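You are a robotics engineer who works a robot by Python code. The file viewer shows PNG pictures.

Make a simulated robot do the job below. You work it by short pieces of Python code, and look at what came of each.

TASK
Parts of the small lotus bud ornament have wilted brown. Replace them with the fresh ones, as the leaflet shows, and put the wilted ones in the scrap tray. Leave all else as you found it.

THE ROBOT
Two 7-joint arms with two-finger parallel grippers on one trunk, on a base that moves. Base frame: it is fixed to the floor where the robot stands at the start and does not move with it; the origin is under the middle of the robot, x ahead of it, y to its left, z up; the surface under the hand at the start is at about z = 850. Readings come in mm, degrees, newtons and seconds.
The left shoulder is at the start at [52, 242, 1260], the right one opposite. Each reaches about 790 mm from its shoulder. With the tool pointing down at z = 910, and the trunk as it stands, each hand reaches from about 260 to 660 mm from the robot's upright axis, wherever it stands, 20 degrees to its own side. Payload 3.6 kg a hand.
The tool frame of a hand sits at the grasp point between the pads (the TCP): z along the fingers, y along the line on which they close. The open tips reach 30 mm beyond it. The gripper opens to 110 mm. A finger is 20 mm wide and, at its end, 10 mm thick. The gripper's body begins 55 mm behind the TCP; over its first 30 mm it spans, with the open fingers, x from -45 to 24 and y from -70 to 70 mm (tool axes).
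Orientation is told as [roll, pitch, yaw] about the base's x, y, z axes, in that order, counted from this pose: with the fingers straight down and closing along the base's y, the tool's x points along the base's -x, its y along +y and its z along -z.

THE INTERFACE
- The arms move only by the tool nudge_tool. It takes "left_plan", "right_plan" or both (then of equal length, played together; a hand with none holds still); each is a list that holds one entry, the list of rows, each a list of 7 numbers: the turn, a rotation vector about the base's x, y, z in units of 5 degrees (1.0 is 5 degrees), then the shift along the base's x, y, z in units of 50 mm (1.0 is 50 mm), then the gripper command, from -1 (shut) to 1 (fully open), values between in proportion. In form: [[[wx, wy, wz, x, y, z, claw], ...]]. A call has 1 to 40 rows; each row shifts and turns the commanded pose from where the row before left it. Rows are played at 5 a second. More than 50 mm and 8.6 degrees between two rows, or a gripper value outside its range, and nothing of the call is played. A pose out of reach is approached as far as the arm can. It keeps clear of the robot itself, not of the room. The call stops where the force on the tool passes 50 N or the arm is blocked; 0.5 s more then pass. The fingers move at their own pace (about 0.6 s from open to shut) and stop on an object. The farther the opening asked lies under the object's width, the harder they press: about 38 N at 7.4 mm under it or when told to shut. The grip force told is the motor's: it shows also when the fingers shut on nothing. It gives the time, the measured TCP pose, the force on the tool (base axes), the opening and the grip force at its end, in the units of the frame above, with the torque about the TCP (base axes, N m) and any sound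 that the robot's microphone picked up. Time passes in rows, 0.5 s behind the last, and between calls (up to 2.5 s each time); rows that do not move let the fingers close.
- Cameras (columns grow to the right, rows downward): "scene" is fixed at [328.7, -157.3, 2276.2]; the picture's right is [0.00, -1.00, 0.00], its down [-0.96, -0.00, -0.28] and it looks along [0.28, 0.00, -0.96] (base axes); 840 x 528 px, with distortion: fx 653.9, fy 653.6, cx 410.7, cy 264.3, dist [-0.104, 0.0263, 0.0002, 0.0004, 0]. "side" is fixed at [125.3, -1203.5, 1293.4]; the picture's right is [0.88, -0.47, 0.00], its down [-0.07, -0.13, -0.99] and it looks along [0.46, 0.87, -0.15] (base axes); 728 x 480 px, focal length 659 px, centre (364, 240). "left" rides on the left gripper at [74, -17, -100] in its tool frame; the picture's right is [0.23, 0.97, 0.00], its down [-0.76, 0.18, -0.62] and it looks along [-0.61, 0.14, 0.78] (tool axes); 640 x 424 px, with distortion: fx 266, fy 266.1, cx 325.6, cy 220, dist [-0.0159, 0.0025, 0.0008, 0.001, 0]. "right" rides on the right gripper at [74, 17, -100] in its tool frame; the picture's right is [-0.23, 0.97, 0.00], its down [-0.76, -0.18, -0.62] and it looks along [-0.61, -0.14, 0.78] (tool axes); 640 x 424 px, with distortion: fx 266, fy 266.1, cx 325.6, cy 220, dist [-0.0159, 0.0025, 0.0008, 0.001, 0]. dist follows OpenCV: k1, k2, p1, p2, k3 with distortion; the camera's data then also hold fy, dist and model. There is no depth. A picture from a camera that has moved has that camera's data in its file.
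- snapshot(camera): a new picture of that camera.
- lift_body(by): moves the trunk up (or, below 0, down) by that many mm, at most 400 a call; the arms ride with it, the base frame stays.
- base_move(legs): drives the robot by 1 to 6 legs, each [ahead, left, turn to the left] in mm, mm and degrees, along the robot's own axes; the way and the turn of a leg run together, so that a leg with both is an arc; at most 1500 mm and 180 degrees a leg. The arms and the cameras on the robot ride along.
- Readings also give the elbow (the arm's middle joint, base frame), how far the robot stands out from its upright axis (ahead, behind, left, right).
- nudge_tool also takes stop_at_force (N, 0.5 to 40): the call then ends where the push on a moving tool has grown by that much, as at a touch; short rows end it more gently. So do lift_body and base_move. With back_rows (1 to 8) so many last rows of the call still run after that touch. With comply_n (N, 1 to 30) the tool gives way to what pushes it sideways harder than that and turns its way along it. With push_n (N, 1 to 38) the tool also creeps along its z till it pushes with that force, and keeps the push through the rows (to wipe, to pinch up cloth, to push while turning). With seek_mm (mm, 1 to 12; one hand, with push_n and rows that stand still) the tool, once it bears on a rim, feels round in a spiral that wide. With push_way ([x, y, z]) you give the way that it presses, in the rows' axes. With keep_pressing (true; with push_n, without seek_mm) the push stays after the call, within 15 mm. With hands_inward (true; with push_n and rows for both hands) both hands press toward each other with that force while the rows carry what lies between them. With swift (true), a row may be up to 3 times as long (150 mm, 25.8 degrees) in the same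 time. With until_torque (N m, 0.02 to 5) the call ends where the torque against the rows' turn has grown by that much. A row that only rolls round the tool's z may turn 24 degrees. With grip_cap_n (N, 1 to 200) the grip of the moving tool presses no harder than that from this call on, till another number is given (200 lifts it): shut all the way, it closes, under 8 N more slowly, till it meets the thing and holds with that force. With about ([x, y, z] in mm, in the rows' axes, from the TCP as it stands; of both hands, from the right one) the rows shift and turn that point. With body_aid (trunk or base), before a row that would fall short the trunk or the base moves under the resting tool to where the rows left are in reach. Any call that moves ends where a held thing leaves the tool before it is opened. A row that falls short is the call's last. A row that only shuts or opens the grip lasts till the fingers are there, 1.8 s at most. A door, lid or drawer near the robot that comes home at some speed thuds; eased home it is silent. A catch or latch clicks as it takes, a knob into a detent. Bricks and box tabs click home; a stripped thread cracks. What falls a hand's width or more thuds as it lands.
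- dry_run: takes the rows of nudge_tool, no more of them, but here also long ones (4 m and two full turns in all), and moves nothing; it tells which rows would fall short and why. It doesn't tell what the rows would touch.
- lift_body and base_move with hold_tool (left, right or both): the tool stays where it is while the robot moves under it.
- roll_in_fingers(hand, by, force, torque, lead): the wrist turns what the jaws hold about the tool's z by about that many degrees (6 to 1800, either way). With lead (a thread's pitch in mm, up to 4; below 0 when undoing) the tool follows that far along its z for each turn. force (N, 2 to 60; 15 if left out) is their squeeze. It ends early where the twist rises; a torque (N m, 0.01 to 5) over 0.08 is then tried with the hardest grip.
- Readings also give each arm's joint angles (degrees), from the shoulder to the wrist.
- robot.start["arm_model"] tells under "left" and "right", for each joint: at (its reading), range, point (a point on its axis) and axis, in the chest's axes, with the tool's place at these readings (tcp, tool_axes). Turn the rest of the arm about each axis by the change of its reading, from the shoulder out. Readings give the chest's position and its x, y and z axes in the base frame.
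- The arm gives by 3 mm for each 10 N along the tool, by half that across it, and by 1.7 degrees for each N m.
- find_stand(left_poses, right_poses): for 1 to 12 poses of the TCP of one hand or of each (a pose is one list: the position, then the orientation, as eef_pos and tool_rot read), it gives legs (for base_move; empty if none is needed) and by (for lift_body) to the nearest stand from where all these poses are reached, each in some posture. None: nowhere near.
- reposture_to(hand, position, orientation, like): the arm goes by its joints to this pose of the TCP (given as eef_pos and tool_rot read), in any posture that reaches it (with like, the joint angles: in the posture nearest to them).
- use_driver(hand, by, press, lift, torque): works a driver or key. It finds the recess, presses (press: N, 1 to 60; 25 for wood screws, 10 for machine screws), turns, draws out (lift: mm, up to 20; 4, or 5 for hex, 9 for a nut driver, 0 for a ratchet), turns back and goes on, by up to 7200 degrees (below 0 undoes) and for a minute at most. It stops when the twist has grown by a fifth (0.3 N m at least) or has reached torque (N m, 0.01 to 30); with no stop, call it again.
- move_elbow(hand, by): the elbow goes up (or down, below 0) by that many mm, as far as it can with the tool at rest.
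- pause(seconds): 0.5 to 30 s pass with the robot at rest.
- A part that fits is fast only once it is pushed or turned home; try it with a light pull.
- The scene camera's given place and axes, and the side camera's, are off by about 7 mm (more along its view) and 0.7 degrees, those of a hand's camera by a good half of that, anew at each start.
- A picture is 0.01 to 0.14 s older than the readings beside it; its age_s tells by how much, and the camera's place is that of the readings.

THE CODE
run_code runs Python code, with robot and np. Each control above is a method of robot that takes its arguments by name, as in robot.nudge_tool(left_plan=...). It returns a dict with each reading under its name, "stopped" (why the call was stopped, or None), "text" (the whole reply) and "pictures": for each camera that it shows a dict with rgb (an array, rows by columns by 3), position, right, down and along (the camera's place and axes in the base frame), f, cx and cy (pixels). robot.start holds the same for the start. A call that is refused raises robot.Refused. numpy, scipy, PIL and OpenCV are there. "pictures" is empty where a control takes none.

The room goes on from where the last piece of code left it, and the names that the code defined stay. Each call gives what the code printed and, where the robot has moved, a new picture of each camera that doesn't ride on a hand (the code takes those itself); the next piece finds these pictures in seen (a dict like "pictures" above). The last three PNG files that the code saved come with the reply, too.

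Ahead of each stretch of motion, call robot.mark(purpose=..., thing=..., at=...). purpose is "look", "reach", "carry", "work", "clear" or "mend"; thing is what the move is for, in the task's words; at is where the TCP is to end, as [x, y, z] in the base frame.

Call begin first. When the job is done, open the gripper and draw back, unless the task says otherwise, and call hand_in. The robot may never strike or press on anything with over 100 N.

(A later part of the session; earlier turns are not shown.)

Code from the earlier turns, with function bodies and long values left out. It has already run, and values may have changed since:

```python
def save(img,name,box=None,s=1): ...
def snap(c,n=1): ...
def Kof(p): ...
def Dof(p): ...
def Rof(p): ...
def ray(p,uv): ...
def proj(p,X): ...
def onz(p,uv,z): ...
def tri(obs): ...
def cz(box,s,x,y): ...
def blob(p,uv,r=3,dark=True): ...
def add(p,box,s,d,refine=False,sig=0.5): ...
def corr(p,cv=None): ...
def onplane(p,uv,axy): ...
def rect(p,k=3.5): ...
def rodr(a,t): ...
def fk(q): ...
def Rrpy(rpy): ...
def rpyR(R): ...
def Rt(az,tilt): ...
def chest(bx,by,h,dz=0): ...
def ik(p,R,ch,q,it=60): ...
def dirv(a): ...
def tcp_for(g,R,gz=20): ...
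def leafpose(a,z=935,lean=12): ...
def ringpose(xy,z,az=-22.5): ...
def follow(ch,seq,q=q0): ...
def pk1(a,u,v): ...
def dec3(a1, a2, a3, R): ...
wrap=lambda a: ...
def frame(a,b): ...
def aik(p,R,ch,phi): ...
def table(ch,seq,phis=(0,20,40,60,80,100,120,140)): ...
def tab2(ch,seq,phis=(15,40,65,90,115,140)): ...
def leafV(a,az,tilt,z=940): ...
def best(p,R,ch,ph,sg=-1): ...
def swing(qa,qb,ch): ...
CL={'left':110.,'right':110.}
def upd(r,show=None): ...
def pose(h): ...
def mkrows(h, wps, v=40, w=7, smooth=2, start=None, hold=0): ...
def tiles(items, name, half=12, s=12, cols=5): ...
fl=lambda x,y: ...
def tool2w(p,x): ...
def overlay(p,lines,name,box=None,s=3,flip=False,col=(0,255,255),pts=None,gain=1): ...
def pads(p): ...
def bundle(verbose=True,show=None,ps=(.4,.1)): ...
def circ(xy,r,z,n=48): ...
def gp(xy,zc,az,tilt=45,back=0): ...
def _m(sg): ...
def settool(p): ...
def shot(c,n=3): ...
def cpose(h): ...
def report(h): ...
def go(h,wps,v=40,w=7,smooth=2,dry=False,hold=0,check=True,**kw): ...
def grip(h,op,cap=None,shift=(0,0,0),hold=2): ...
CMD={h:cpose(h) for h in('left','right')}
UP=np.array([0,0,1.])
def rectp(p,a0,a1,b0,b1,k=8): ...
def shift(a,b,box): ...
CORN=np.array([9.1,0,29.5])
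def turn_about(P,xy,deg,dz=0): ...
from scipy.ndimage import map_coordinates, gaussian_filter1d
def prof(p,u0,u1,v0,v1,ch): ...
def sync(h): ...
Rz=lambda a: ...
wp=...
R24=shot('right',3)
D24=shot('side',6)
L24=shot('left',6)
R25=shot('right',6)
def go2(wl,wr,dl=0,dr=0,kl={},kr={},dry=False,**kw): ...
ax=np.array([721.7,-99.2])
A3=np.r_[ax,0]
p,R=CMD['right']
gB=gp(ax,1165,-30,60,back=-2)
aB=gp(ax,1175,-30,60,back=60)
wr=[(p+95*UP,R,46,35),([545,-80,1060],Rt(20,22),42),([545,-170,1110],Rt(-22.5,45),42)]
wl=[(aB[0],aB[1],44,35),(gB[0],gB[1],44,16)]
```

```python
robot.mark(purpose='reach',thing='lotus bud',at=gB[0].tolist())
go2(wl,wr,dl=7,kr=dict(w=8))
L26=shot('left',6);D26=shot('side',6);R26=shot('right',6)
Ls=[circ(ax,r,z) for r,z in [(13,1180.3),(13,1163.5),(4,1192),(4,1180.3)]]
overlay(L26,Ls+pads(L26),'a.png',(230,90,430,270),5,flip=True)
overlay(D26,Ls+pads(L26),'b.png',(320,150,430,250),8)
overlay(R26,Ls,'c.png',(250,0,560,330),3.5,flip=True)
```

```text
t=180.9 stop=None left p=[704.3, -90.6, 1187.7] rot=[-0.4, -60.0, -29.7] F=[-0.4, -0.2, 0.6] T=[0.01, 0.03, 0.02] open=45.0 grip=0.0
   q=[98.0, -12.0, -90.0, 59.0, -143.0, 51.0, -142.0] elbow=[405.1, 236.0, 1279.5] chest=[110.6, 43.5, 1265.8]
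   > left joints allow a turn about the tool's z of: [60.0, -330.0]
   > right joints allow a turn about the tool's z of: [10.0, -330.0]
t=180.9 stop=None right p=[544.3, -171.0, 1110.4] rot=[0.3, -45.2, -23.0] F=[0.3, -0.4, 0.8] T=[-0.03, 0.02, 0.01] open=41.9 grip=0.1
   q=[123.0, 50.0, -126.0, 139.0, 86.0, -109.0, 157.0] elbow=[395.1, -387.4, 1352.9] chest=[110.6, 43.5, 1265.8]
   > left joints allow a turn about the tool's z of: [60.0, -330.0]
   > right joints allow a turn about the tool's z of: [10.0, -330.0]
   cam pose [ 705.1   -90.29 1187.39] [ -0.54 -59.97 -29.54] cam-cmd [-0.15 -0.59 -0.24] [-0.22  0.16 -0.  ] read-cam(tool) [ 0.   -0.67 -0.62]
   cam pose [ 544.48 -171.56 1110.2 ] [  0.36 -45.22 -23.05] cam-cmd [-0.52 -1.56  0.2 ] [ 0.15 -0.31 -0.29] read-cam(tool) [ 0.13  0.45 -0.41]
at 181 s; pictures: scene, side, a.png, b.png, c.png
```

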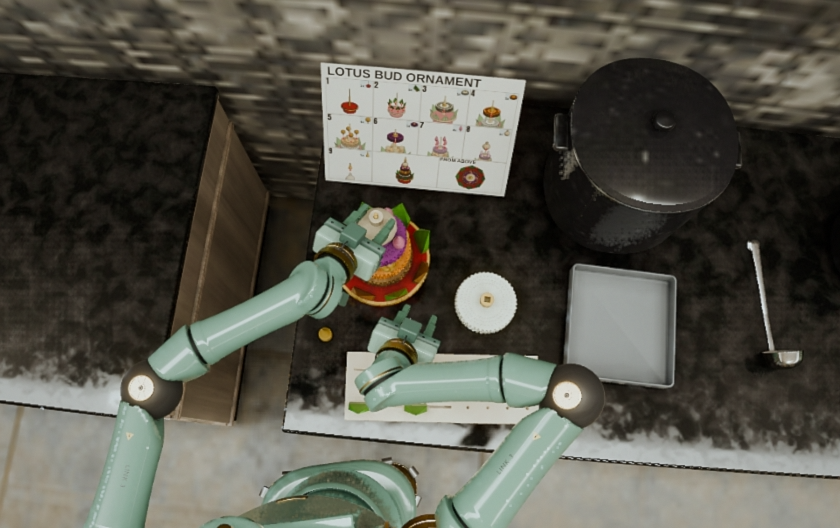

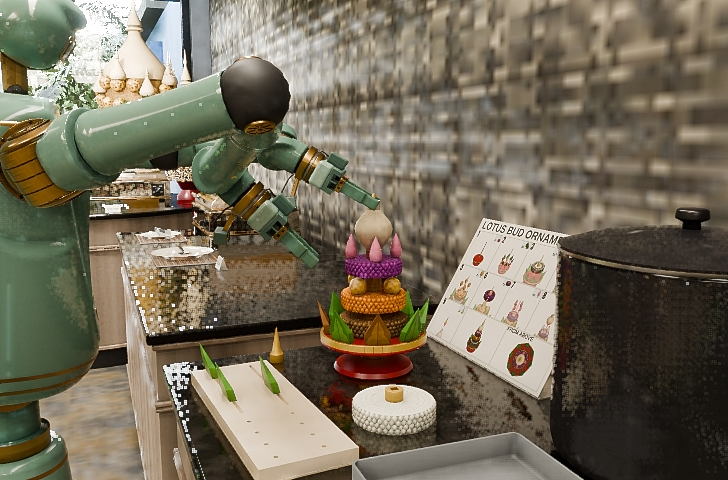

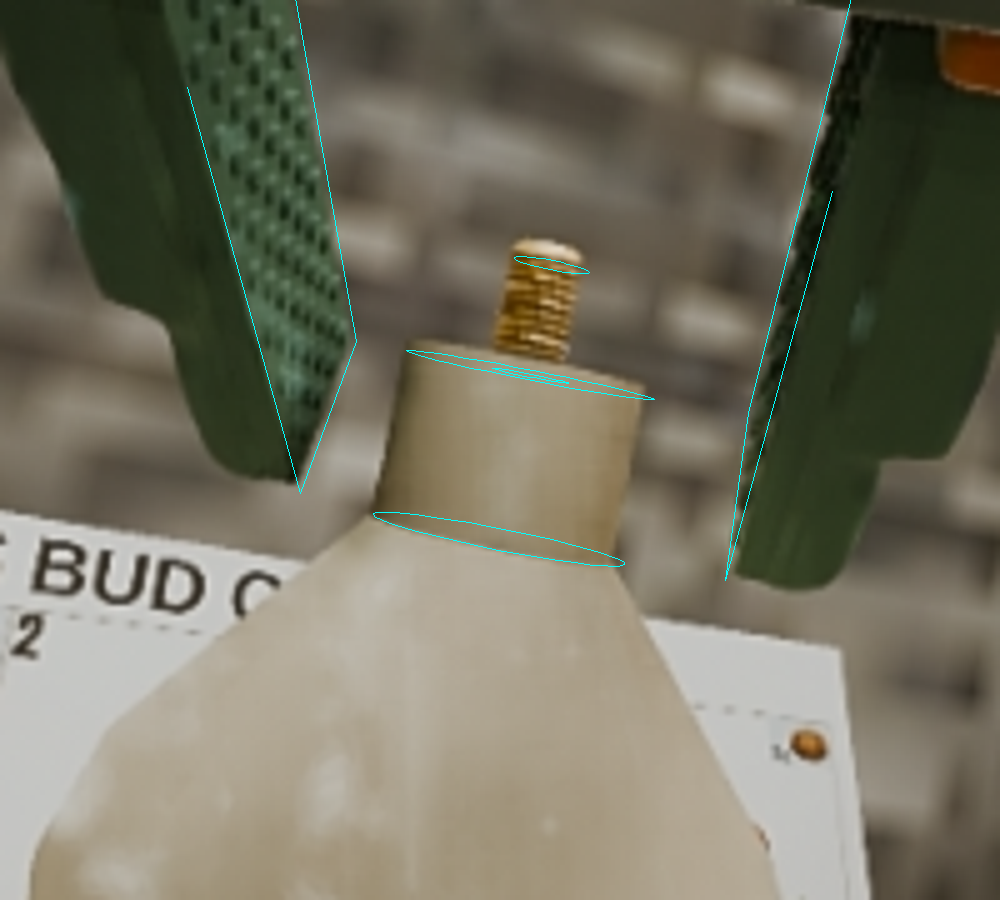

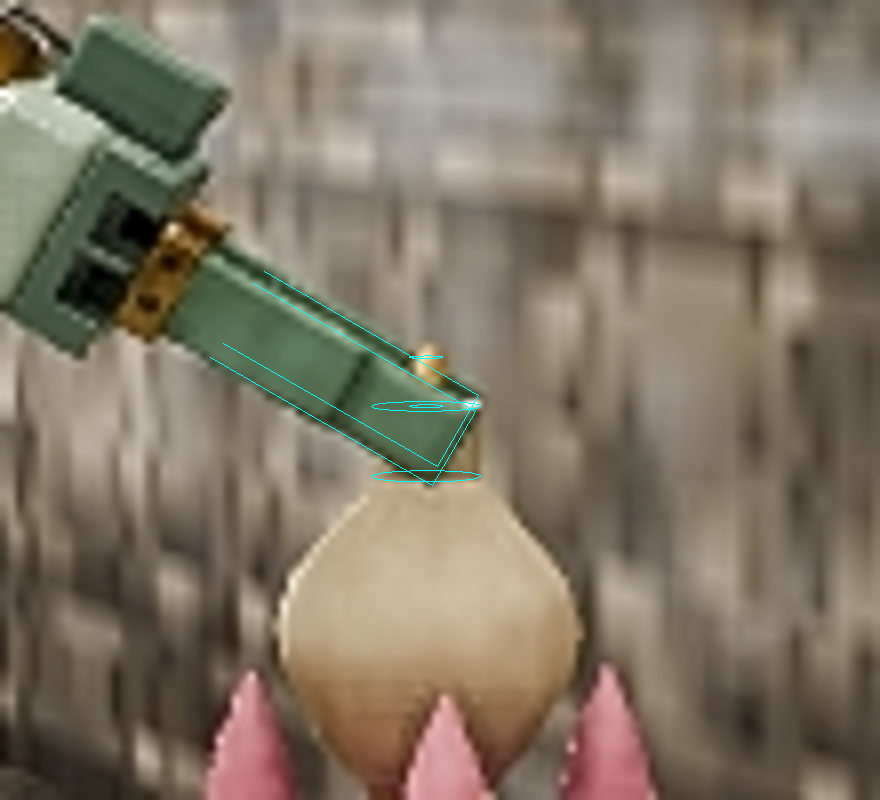

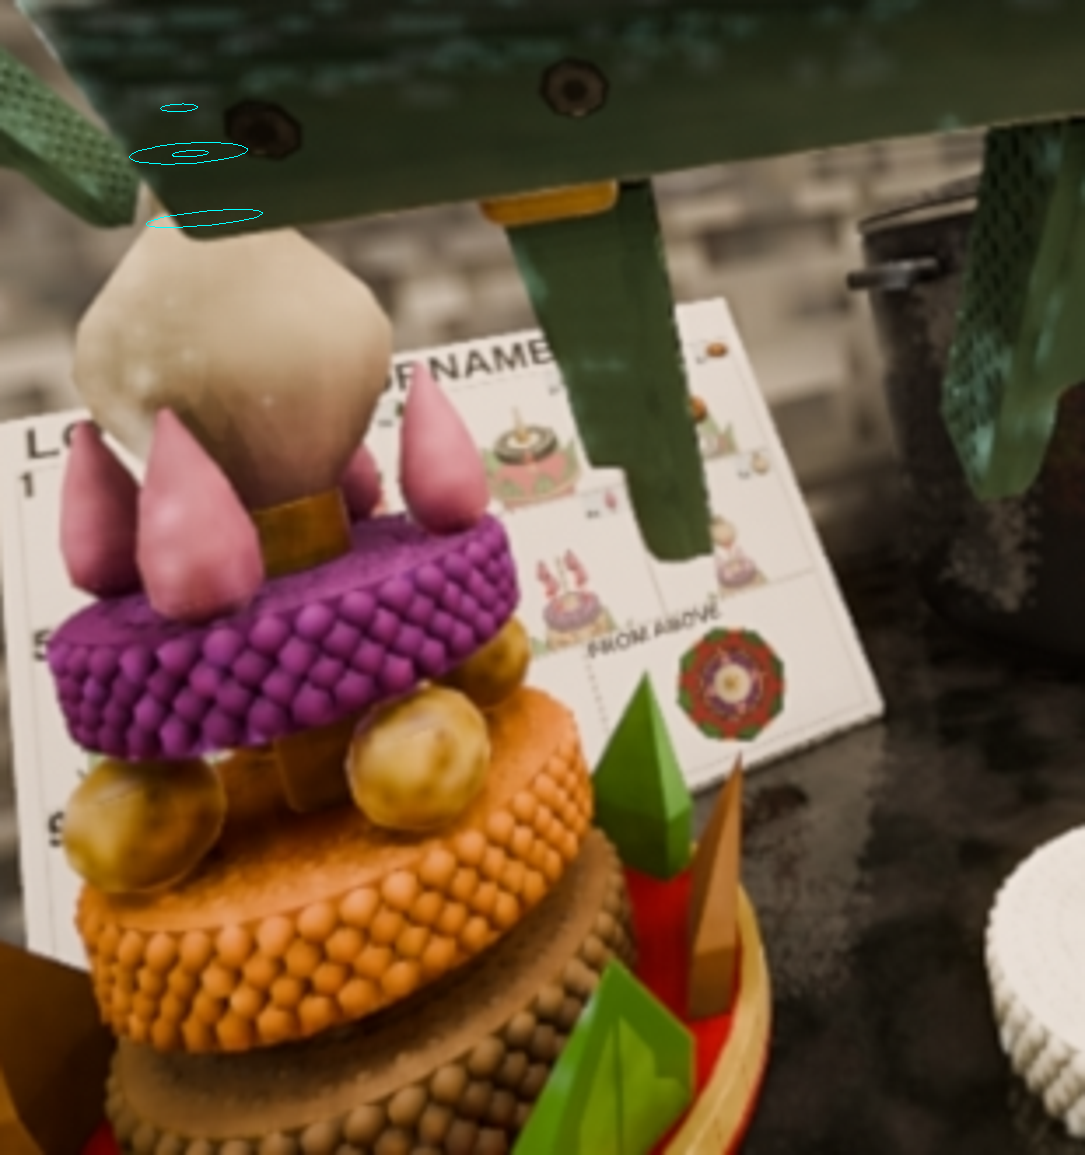

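```python
grip('left',0,18,shift=(0.35,0.6,0))
L27=shot('left',6); p,R=CMD['left']; BUD0=(p.copy(),R.copy()); BUD0m=(cpose('left'),pose('left'))
robot.mark(purpose='carry',thing='lotus bud',at=(p+122*UP).tolist())
go('left',[(p+122*UP,R)],v=5,smooth=0,stop_at_force=7)
L28=shot('left',6);D28=shot('side',6);R28=shot('right',6)
overlay(L28,Ls,'a.png',(200,0,460,270),4,flip=True)
overlay(D28,Ls,'b.png',(310,110,440,290),6)
print(shift(D26,D28,(330,320,428,378)))
```

```text
t=183.6 stop=None left p=[705.3, -89.7, 1190.1] rot=[-0.3, -59.9, -29.8] F=[0.5, -0.2, 0.9] T=[0.07, -0.12, 0.03] open=24.4 grip=18.9
   q=[98.0, -12.0, -90.0, 59.0, -143.0, 51.0, -142.0] elbow=[405.7, 237.4, 1280.9] chest=[111.1, 44.6, 1266.2]
   > left joints allow a turn about the tool's z of: [60.0, -330.0]
   cam pose [ 706.45  -90.43 1189.03] [ -0.48 -59.89 -29.55] cam-cmd [ 0.85 -1.33  1.39] [-0.15  0.21  0.03] read-cam(tool) [-0.25  0.06 -1.71]
t=188.9 stop=None left p=[704.9, -89.4, 1311.2] rot=[0.1, -60.1, -30.3] F=[0.1, 0.3, -2.2] T=[-0.02, 0.03, -0.04] open=24.4 grip=18.4
   q=[111.0, -15.0, -84.0, 50.0, -128.0, 58.0, -157.0] elbow=[388.2, 217.6, 1349.3] chest=[110.7, 44.7, 1266.3]
   > left joints allow a turn about the tool's z of: [20.0, -340.0]
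   cam pose [ 705.92  -90.54 1312.  ] [  0.02 -60.03 -30.07] cam-cmd [ 0.32 -1.44  2.37] [-0.01 -0.03 -0.05] read-cam(tool) [ 1.42  0.48 -0.86]
(array([0.01, 0.01], dtype=float32), 0.999)
at 189 s; pictures: scene, side, a.png, b.png
```

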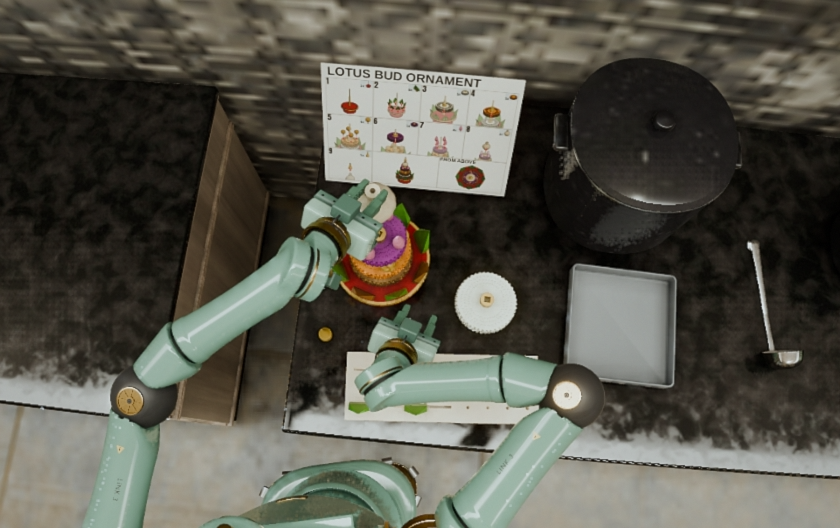

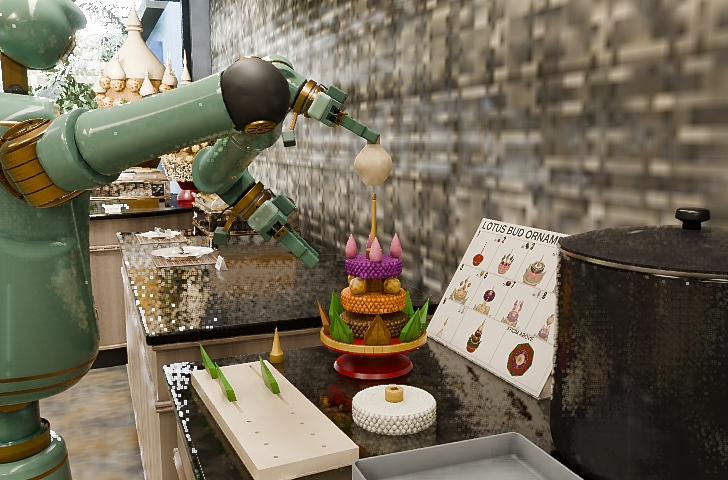

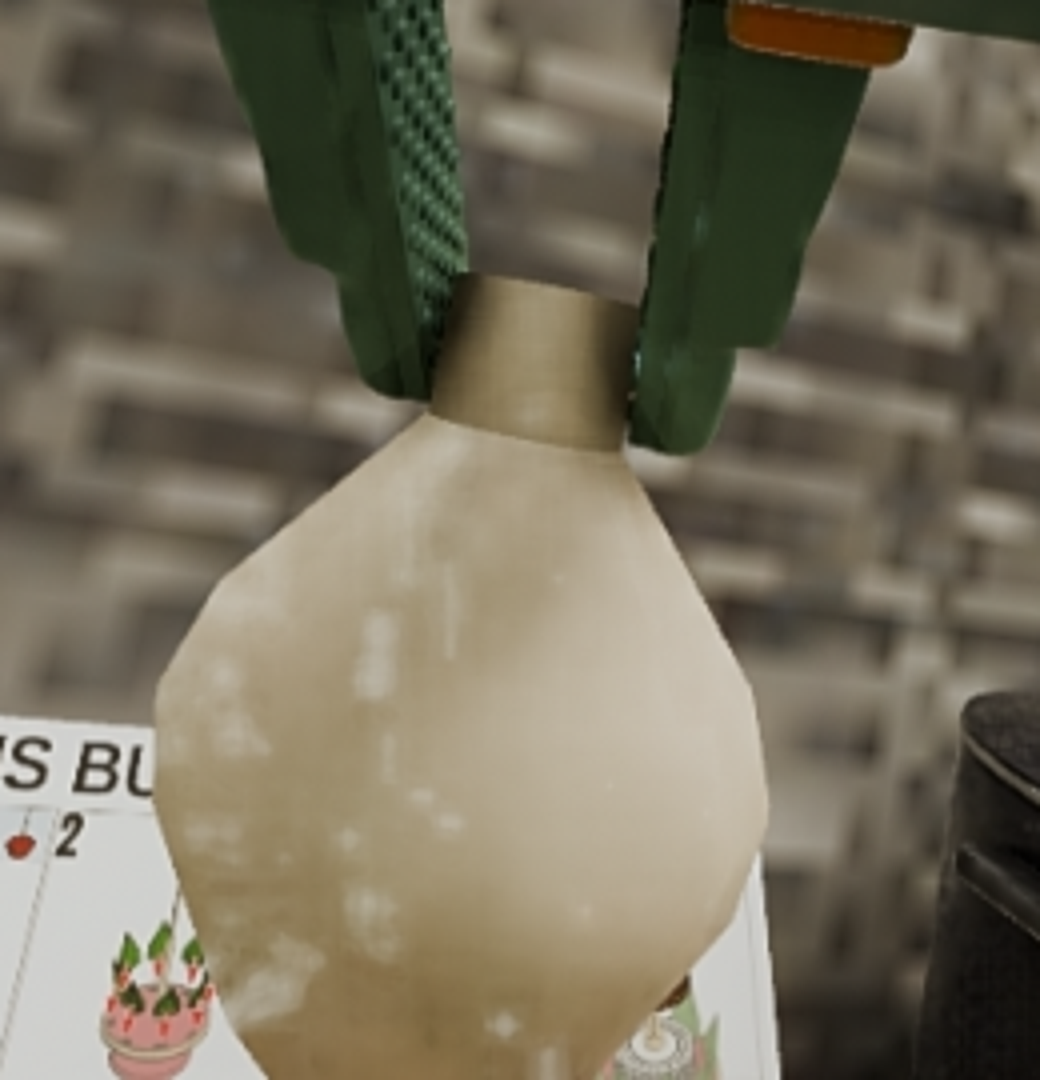

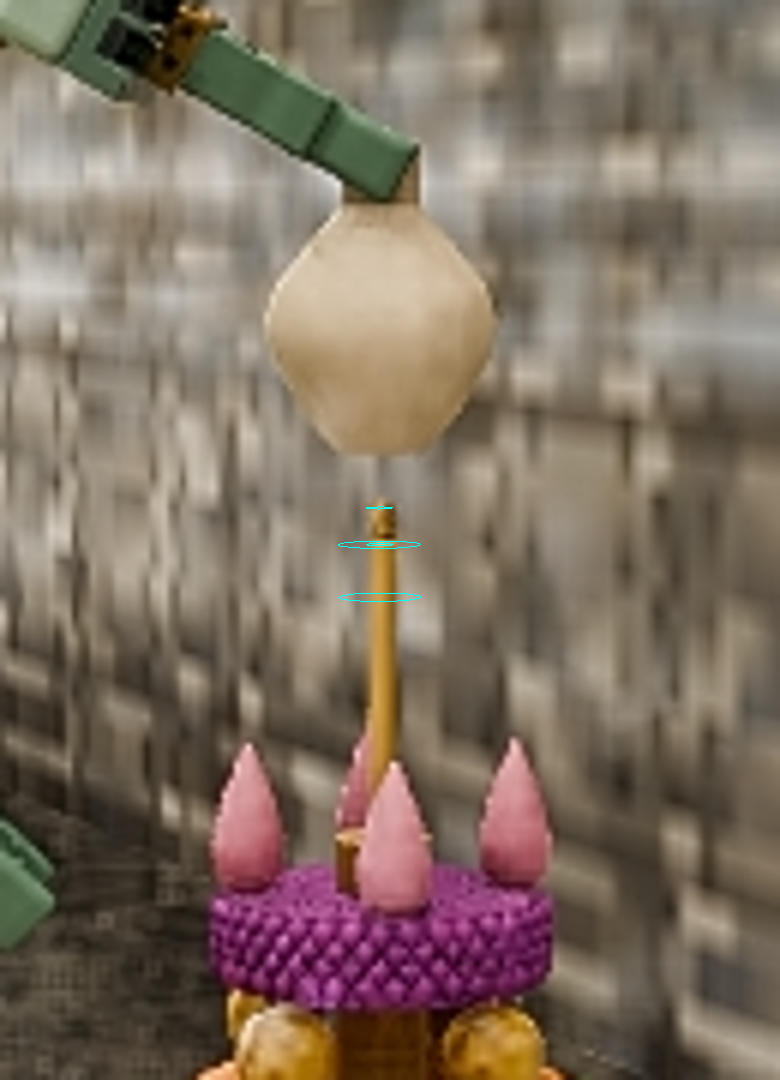

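```python
def sample(p,X):
    uv=proj(corr(p),X.reshape(-1,3)); g=p['rgb'].astype(float)
    return np.stack([map_coordinates(g[...,c],[uv[:,1],uv[:,0]],order=3,mode='nearest') for c in range(3)],-1).reshape(X.shape[:-1]+(3,))
def cyl(p,xy,r,z1,z2,rng=4,sides=(1,1),free=False):
    # lateral place of an upright cylinder: returns (offset along n, n, radius)
    q=corr(p); d=np.r_[np.array(xy)-q['position'][:2],0]; dist=np.linalg.norm(d); d/=dist; n=np.array([-d[1],d[0],0])
    s=np.arange(-r-rng-3,r+rng+3,0.1); z=np.linspace(z1,z2,25)
    I=sample(p,np.r_[xy,0]+s[None,:,None]*n+z[:,None,None]*UP)
    mmpx=np.linalg.norm(np.r_[xy,z.mean()]-q['position'])/q['f']
    G=np.linalg.norm(gaussian_filter1d(I,max(2,4*mmpx),axis=1,order=1),axis=2); G=np.sqrt(G).mean(0)**2
    re=r/np.sqrt(1-(r/dist)**2)
    cs=np.arange(-rng,rng,0.05); sc=sides[0]*np.sqrt(np.interp(cs-re,s,G))+sides[1]*np.sqrt(np.interp(cs+re,s,G)); c=cs[sc.argmax()]
    e=[s[m][G[m].argmax()] for m in (abs(s-(c-re))<1.5+mmpx/2,abs(s-(c+re))<1.5+mmpx/2)]
    if sides==(1,1): return (e[0]+e[1])/2,n[:2],(e[1]-e[0])/2*r/re
    return c,n[:2],r
def axis_from(ms,xy):
    A=np.array([m[1] for m in ms]); b=np.array([m[0] for m in ms]); x=np.linalg.lstsq(A,b,rcond=None)[0]; return np.array(xy)+x,(A@x-b)
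S28=shot('scene',6)
ms=[cyl(D28,ax,4,1125,1175),cyl(R28,ax,4,1095,1150),cyl(L26,ax,4,1183,1191),cyl(L24,ax,4,1183,1191)]
for m in ms: print(m)
print(axis_from(ms,ax))
pts=[A3+44*dirv(a)+1118*UP for a in (-22.5,67.5,157.5,-112.5)]
overlay(R28,[circ(ax,15,1068),circ(ax,15,1086),circ(ax,4,1140)],'a.png',(400,100,570,290),6,flip=True,pts=pts)
overlay(S28,[circ(ax,15,1068)],'b.png',(335,205,430,300),10,pts=pts)
overlay(D28,[circ(ax,15,1068),circ(ax,15,1086)],'c.png',(330,220,420,300),10,pts=pts)
```

```text
(np.float64(-1.0000000000000355), array([-0.88,  0.48]), np.float64(4.099979271821668))
(np.float64(-1.0000000000000355), array([-0.01,  1.  ]), np.float64(3.899627222095696))
(np.float64(0.549999999999959), array([0.4 , 0.92]), np.float64(3.548509962786785))
(np.float64(0.3999999999999595), array([0.81, 0.59]), np.float64(3.8998651490526406))
(array([722.73, -99.68]), array([-0.13,  0.51, -0.58,  0.15]))
at 189 s; pictures: a.png, b.png, c.png
```

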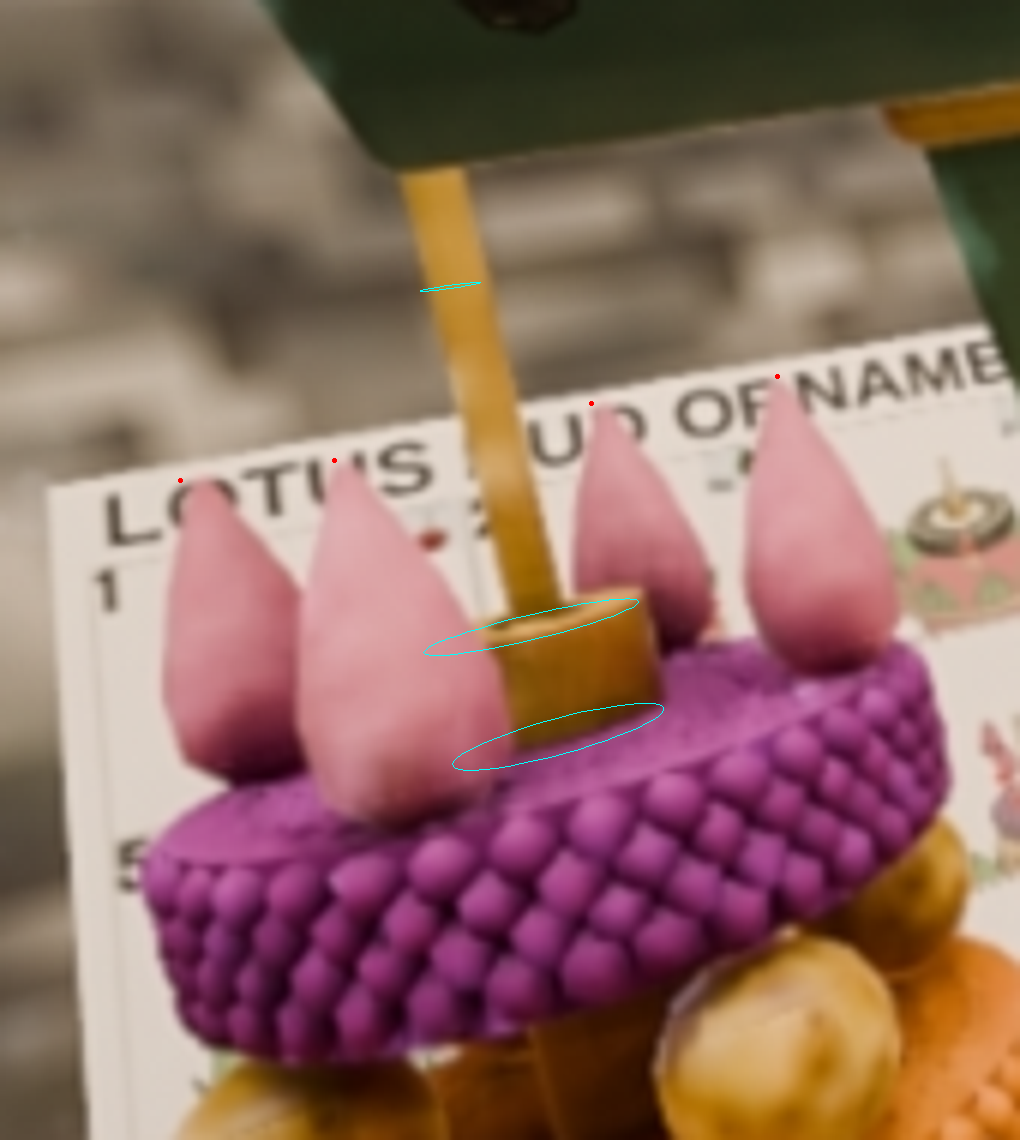

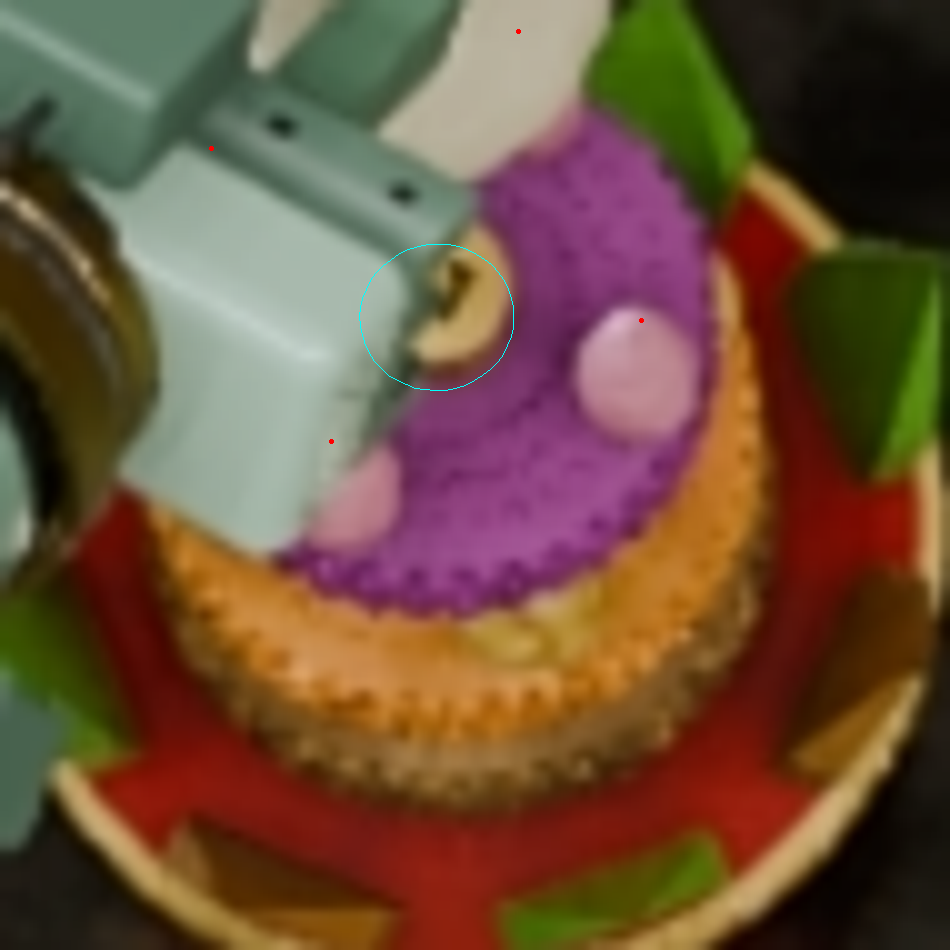

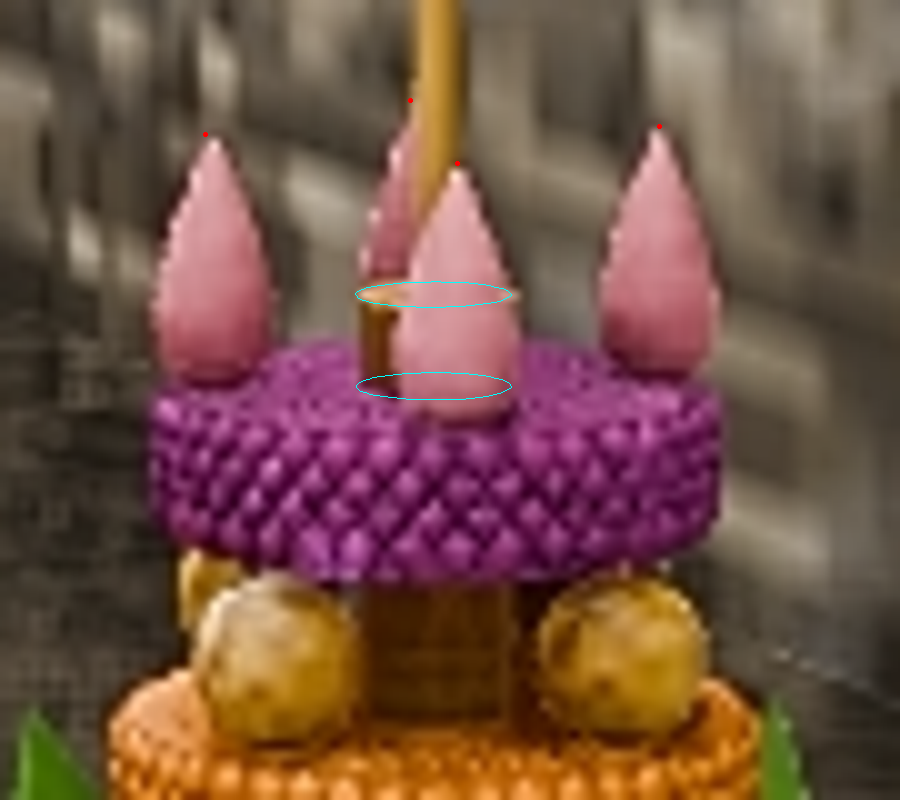

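```python
ax=np.array([722.7,-99.7]); A3=np.r_[ax,0]; AZ=-23.5
pl,Rl=CMD['left']; BUDTOP=(pl.copy(),Rl.copy())
wl=[([690,20,1312],Rl,0),([575,235,1275],Rz(5)@Rl,0)]
a1=gp(ax,1088,AZ,back=95); a2=gp(ax,1076,AZ,back=28)
CMD['right']=(CMD['right'][0]+[-0.5,-1.2,0.3],CMD['right'][1])
robot.mark(purpose='reach',thing='purple ring',at=gp(ax,1070,AZ)[0].tolist())
go2(wl,[(a1[0],a1[1],35,35),(a2[0],a2[1],35,20)],dr=4,kl=dict(v=35))
R29=shot('right',6);D29=shot('side',6);L29=shot('left',6)
m=cyl(R29,ax,4,1122,1135); print(m, cyl(L29,ax,4,1150,1190))
overlay(R29,[circ(ax,15,1068.5),circ(ax,15,1086.5),circ(ax,4,1130)]+pads(R29),'a.png',(220,70,450,290),5,flip=True)
overlay(D29,[circ(ax,15,1068.5),circ(ax,15,1086.5)]+pads(R29),'b.png',(300,190,420,300),8)
save(L29['rgb'][::-1,::-1],'c.png',None,2)
```

```text
t=192.2 stop=None left p=[573.5, 233.4, 1277.4] rot=[0.0, -60.0, -24.8] F=[0.8, 1.1, -1.6] T=[0.01, 0.05, -0.02] open=24.4 grip=18.4
   q=[110.0, 52.0, -85.0, 121.0, -132.0, 63.0, -148.0] elbow=[271.9, 542.1, 1316.9] chest=[111.7, 44.9, 1260.0]
   > left joints allow a turn about the tool's z of: [70.0, -360.0]
   > right joints allow a turn about the tool's z of: [30.0, -310.0]
t=192.2 stop=None right p=[683.1, -81.8, 1103.2] rot=[-0.4, -45.1, -23.4] F=[0.2, 0.5, -0.8] T=[0.0, 0.01, 0.0] open=35.2 grip=0.1
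   q=[112.0, 29.0, -116.0, 100.0, 87.0, -98.0, 139.0] elbow=[455.4, -281.3, 1329.7] chest=[111.7, 44.9, 1260.0]
   > left joints allow a turn about the tool's z of: [70.0, -360.0]
   > right joints allow a turn about the tool's z of: [30.0, -310.0]
   cam pose [ 574.66  233.15 1276.21] [ -0.18 -60.   -24.69] cam-cmd [-0.34 -1.85  1.21] [-0.08  0.03  0.15] read-cam(tool) [-0.45 -0.26 -1.6 ]
   cam pose [ 684.7   -81.69 1103.34] [ -0.35 -45.13 -23.51] cam-cmd [0.9  1.09 0.04] [-0.27 -0.02 -0.25] read-cam(tool) [ 1.1  -0.74 -0.9 ]
(np.float64(-3.907985046680551e-14), array([0.52, 0.86]), np.float64(3.998942803468669)) (np.float64(-0.0500000000000389), array([0.82, 0.58]), np.float64(3.949845502704127))
at 192 s; pictures: scene, side, a.png, b.png, c.png
```

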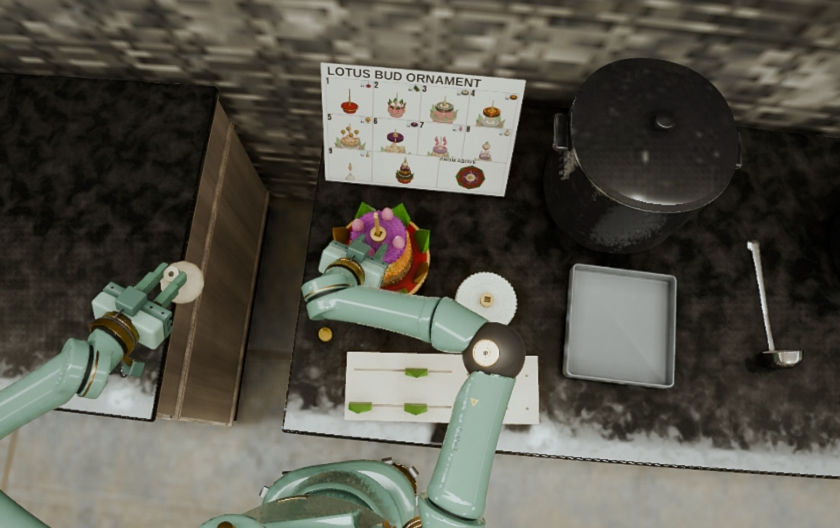

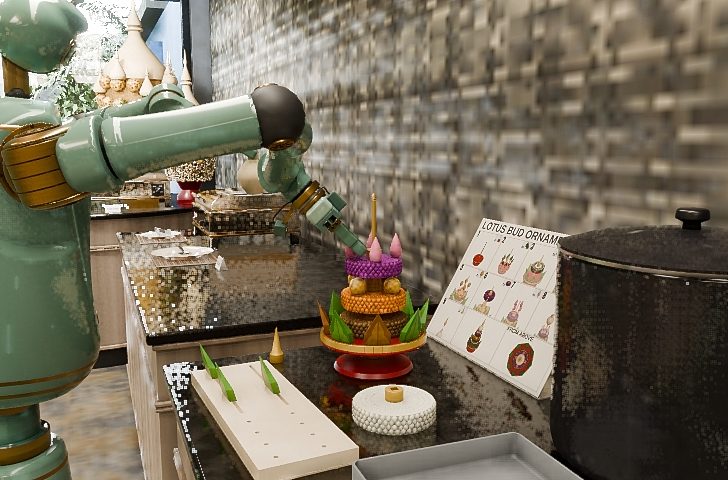

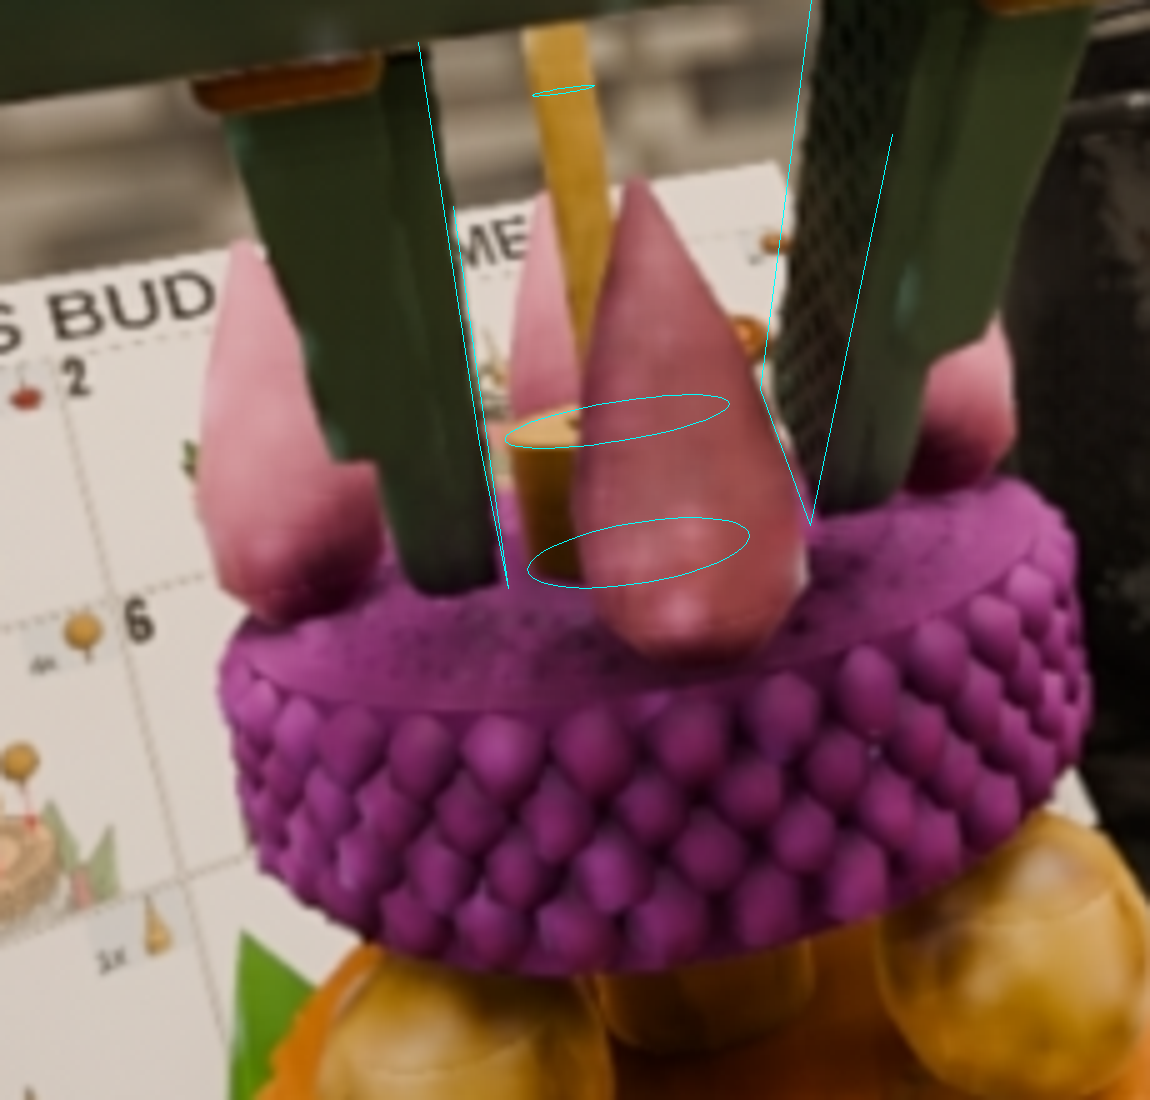

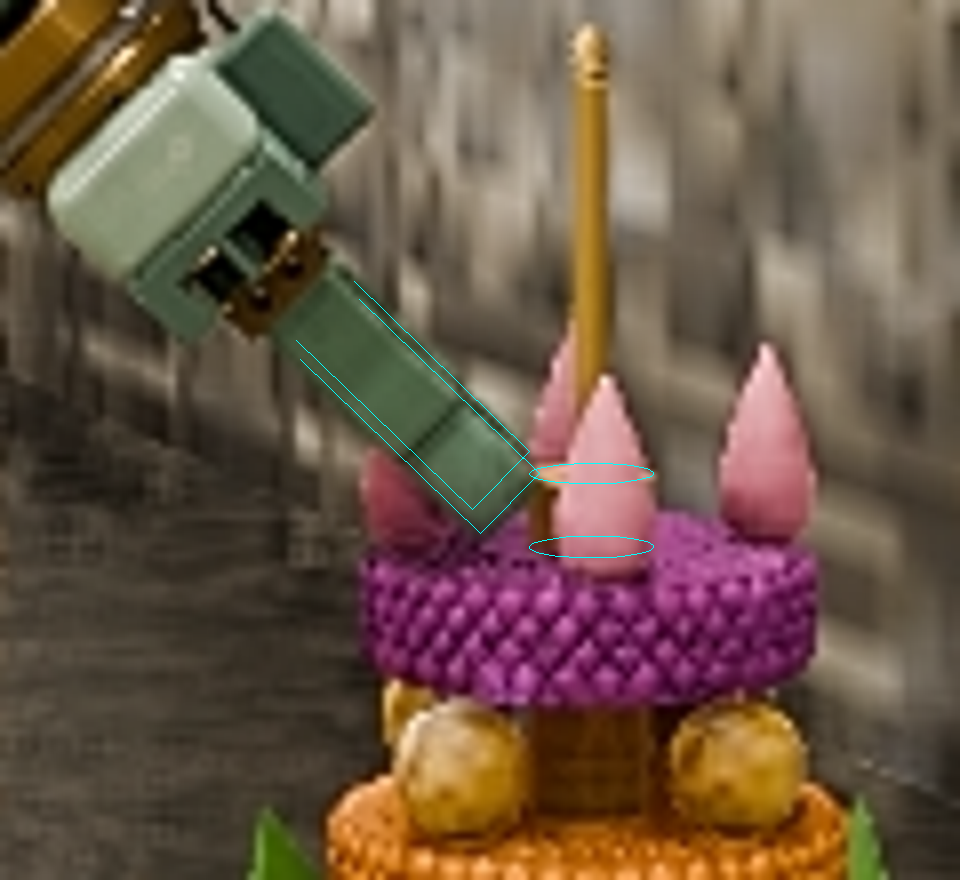

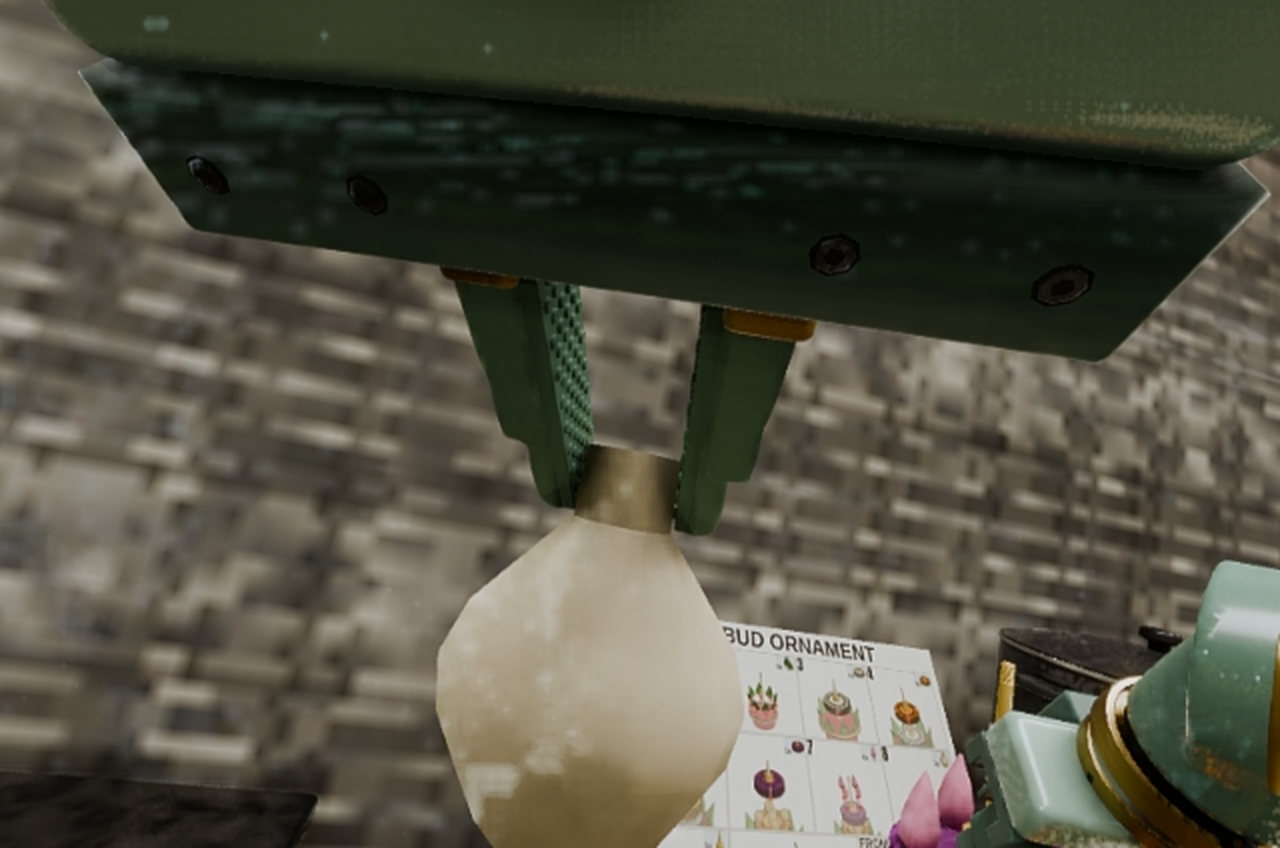

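```python
CMD['right']=(R29['tcp'].copy(),CMD['right'][1])
gP=gp(ax,1070.3,AZ,back=-0.5)
go('right',[(gP[0],gP[1],35)],v=11,smooth=1)
R30=shot('right',6);D30=shot('side',6)
def rel(p,xy,off):
    # place of an upright axis relative to the pad corner: (ahead, left)
    X=np.r_[np.array(xy)+off[0]*off[1],0]; c=p['tcp']+p['R']@CORN; y=p['R'][:,1].copy(); y[2]=0; y/=np.linalg.norm(y); f=np.array([y[1],-y[0],0]); d=X-c; return round(d@f,2),round(d@y,2),round(c[2],1)
m=cyl(R30,ax,4,1120,1130); print(m,rel(R30,ax,m))
overlay(R30,[circ(ax,15,1068.5),circ(ax,15,1086.5),circ(ax,4,1125)]+pads(R30),'a.png',(220,70,450,290),5,flip=True)
overlay(D30,[circ(ax,15,1068.5),circ(ax,15,1086.5)]+pads(R30),'b.png',(300,190,420,300),8)
```

```text
t=193.4 stop=None right p=[709.1, -93.4, 1097.7] rot=[-0.3, -45.0, -23.5] F=[-1.0, 0.6, 1.6] T=[0.02, -0.02, 0.01] open=35.2 grip=0.0
   q=[110.0, 30.0, -115.0, 95.0, 84.0, -94.0, 133.0] elbow=[459.4, -286.4, 1320.4] chest=[111.3, 45.1, 1260.1]
   > right joints allow a turn about the tool's z of: [40.0, -300.0]
   cam pose [ 709.18  -93.47 1097.14] [ -0.36 -45.03 -23.49] cam-cmd [-0.75  0.68 -0.45] [-0.25  0.07 -0.25] read-cam(tool) [-0.33  0.03 -0.46]
(np.float64(0.3499999999999597), array([0.53, 0.85]), np.float64(3.748610469405048)) (np.float64(0.5), np.float64(0.21), np.float64(1069.9))
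at 193 s; pictures: scene, side, a.png, b.png
```

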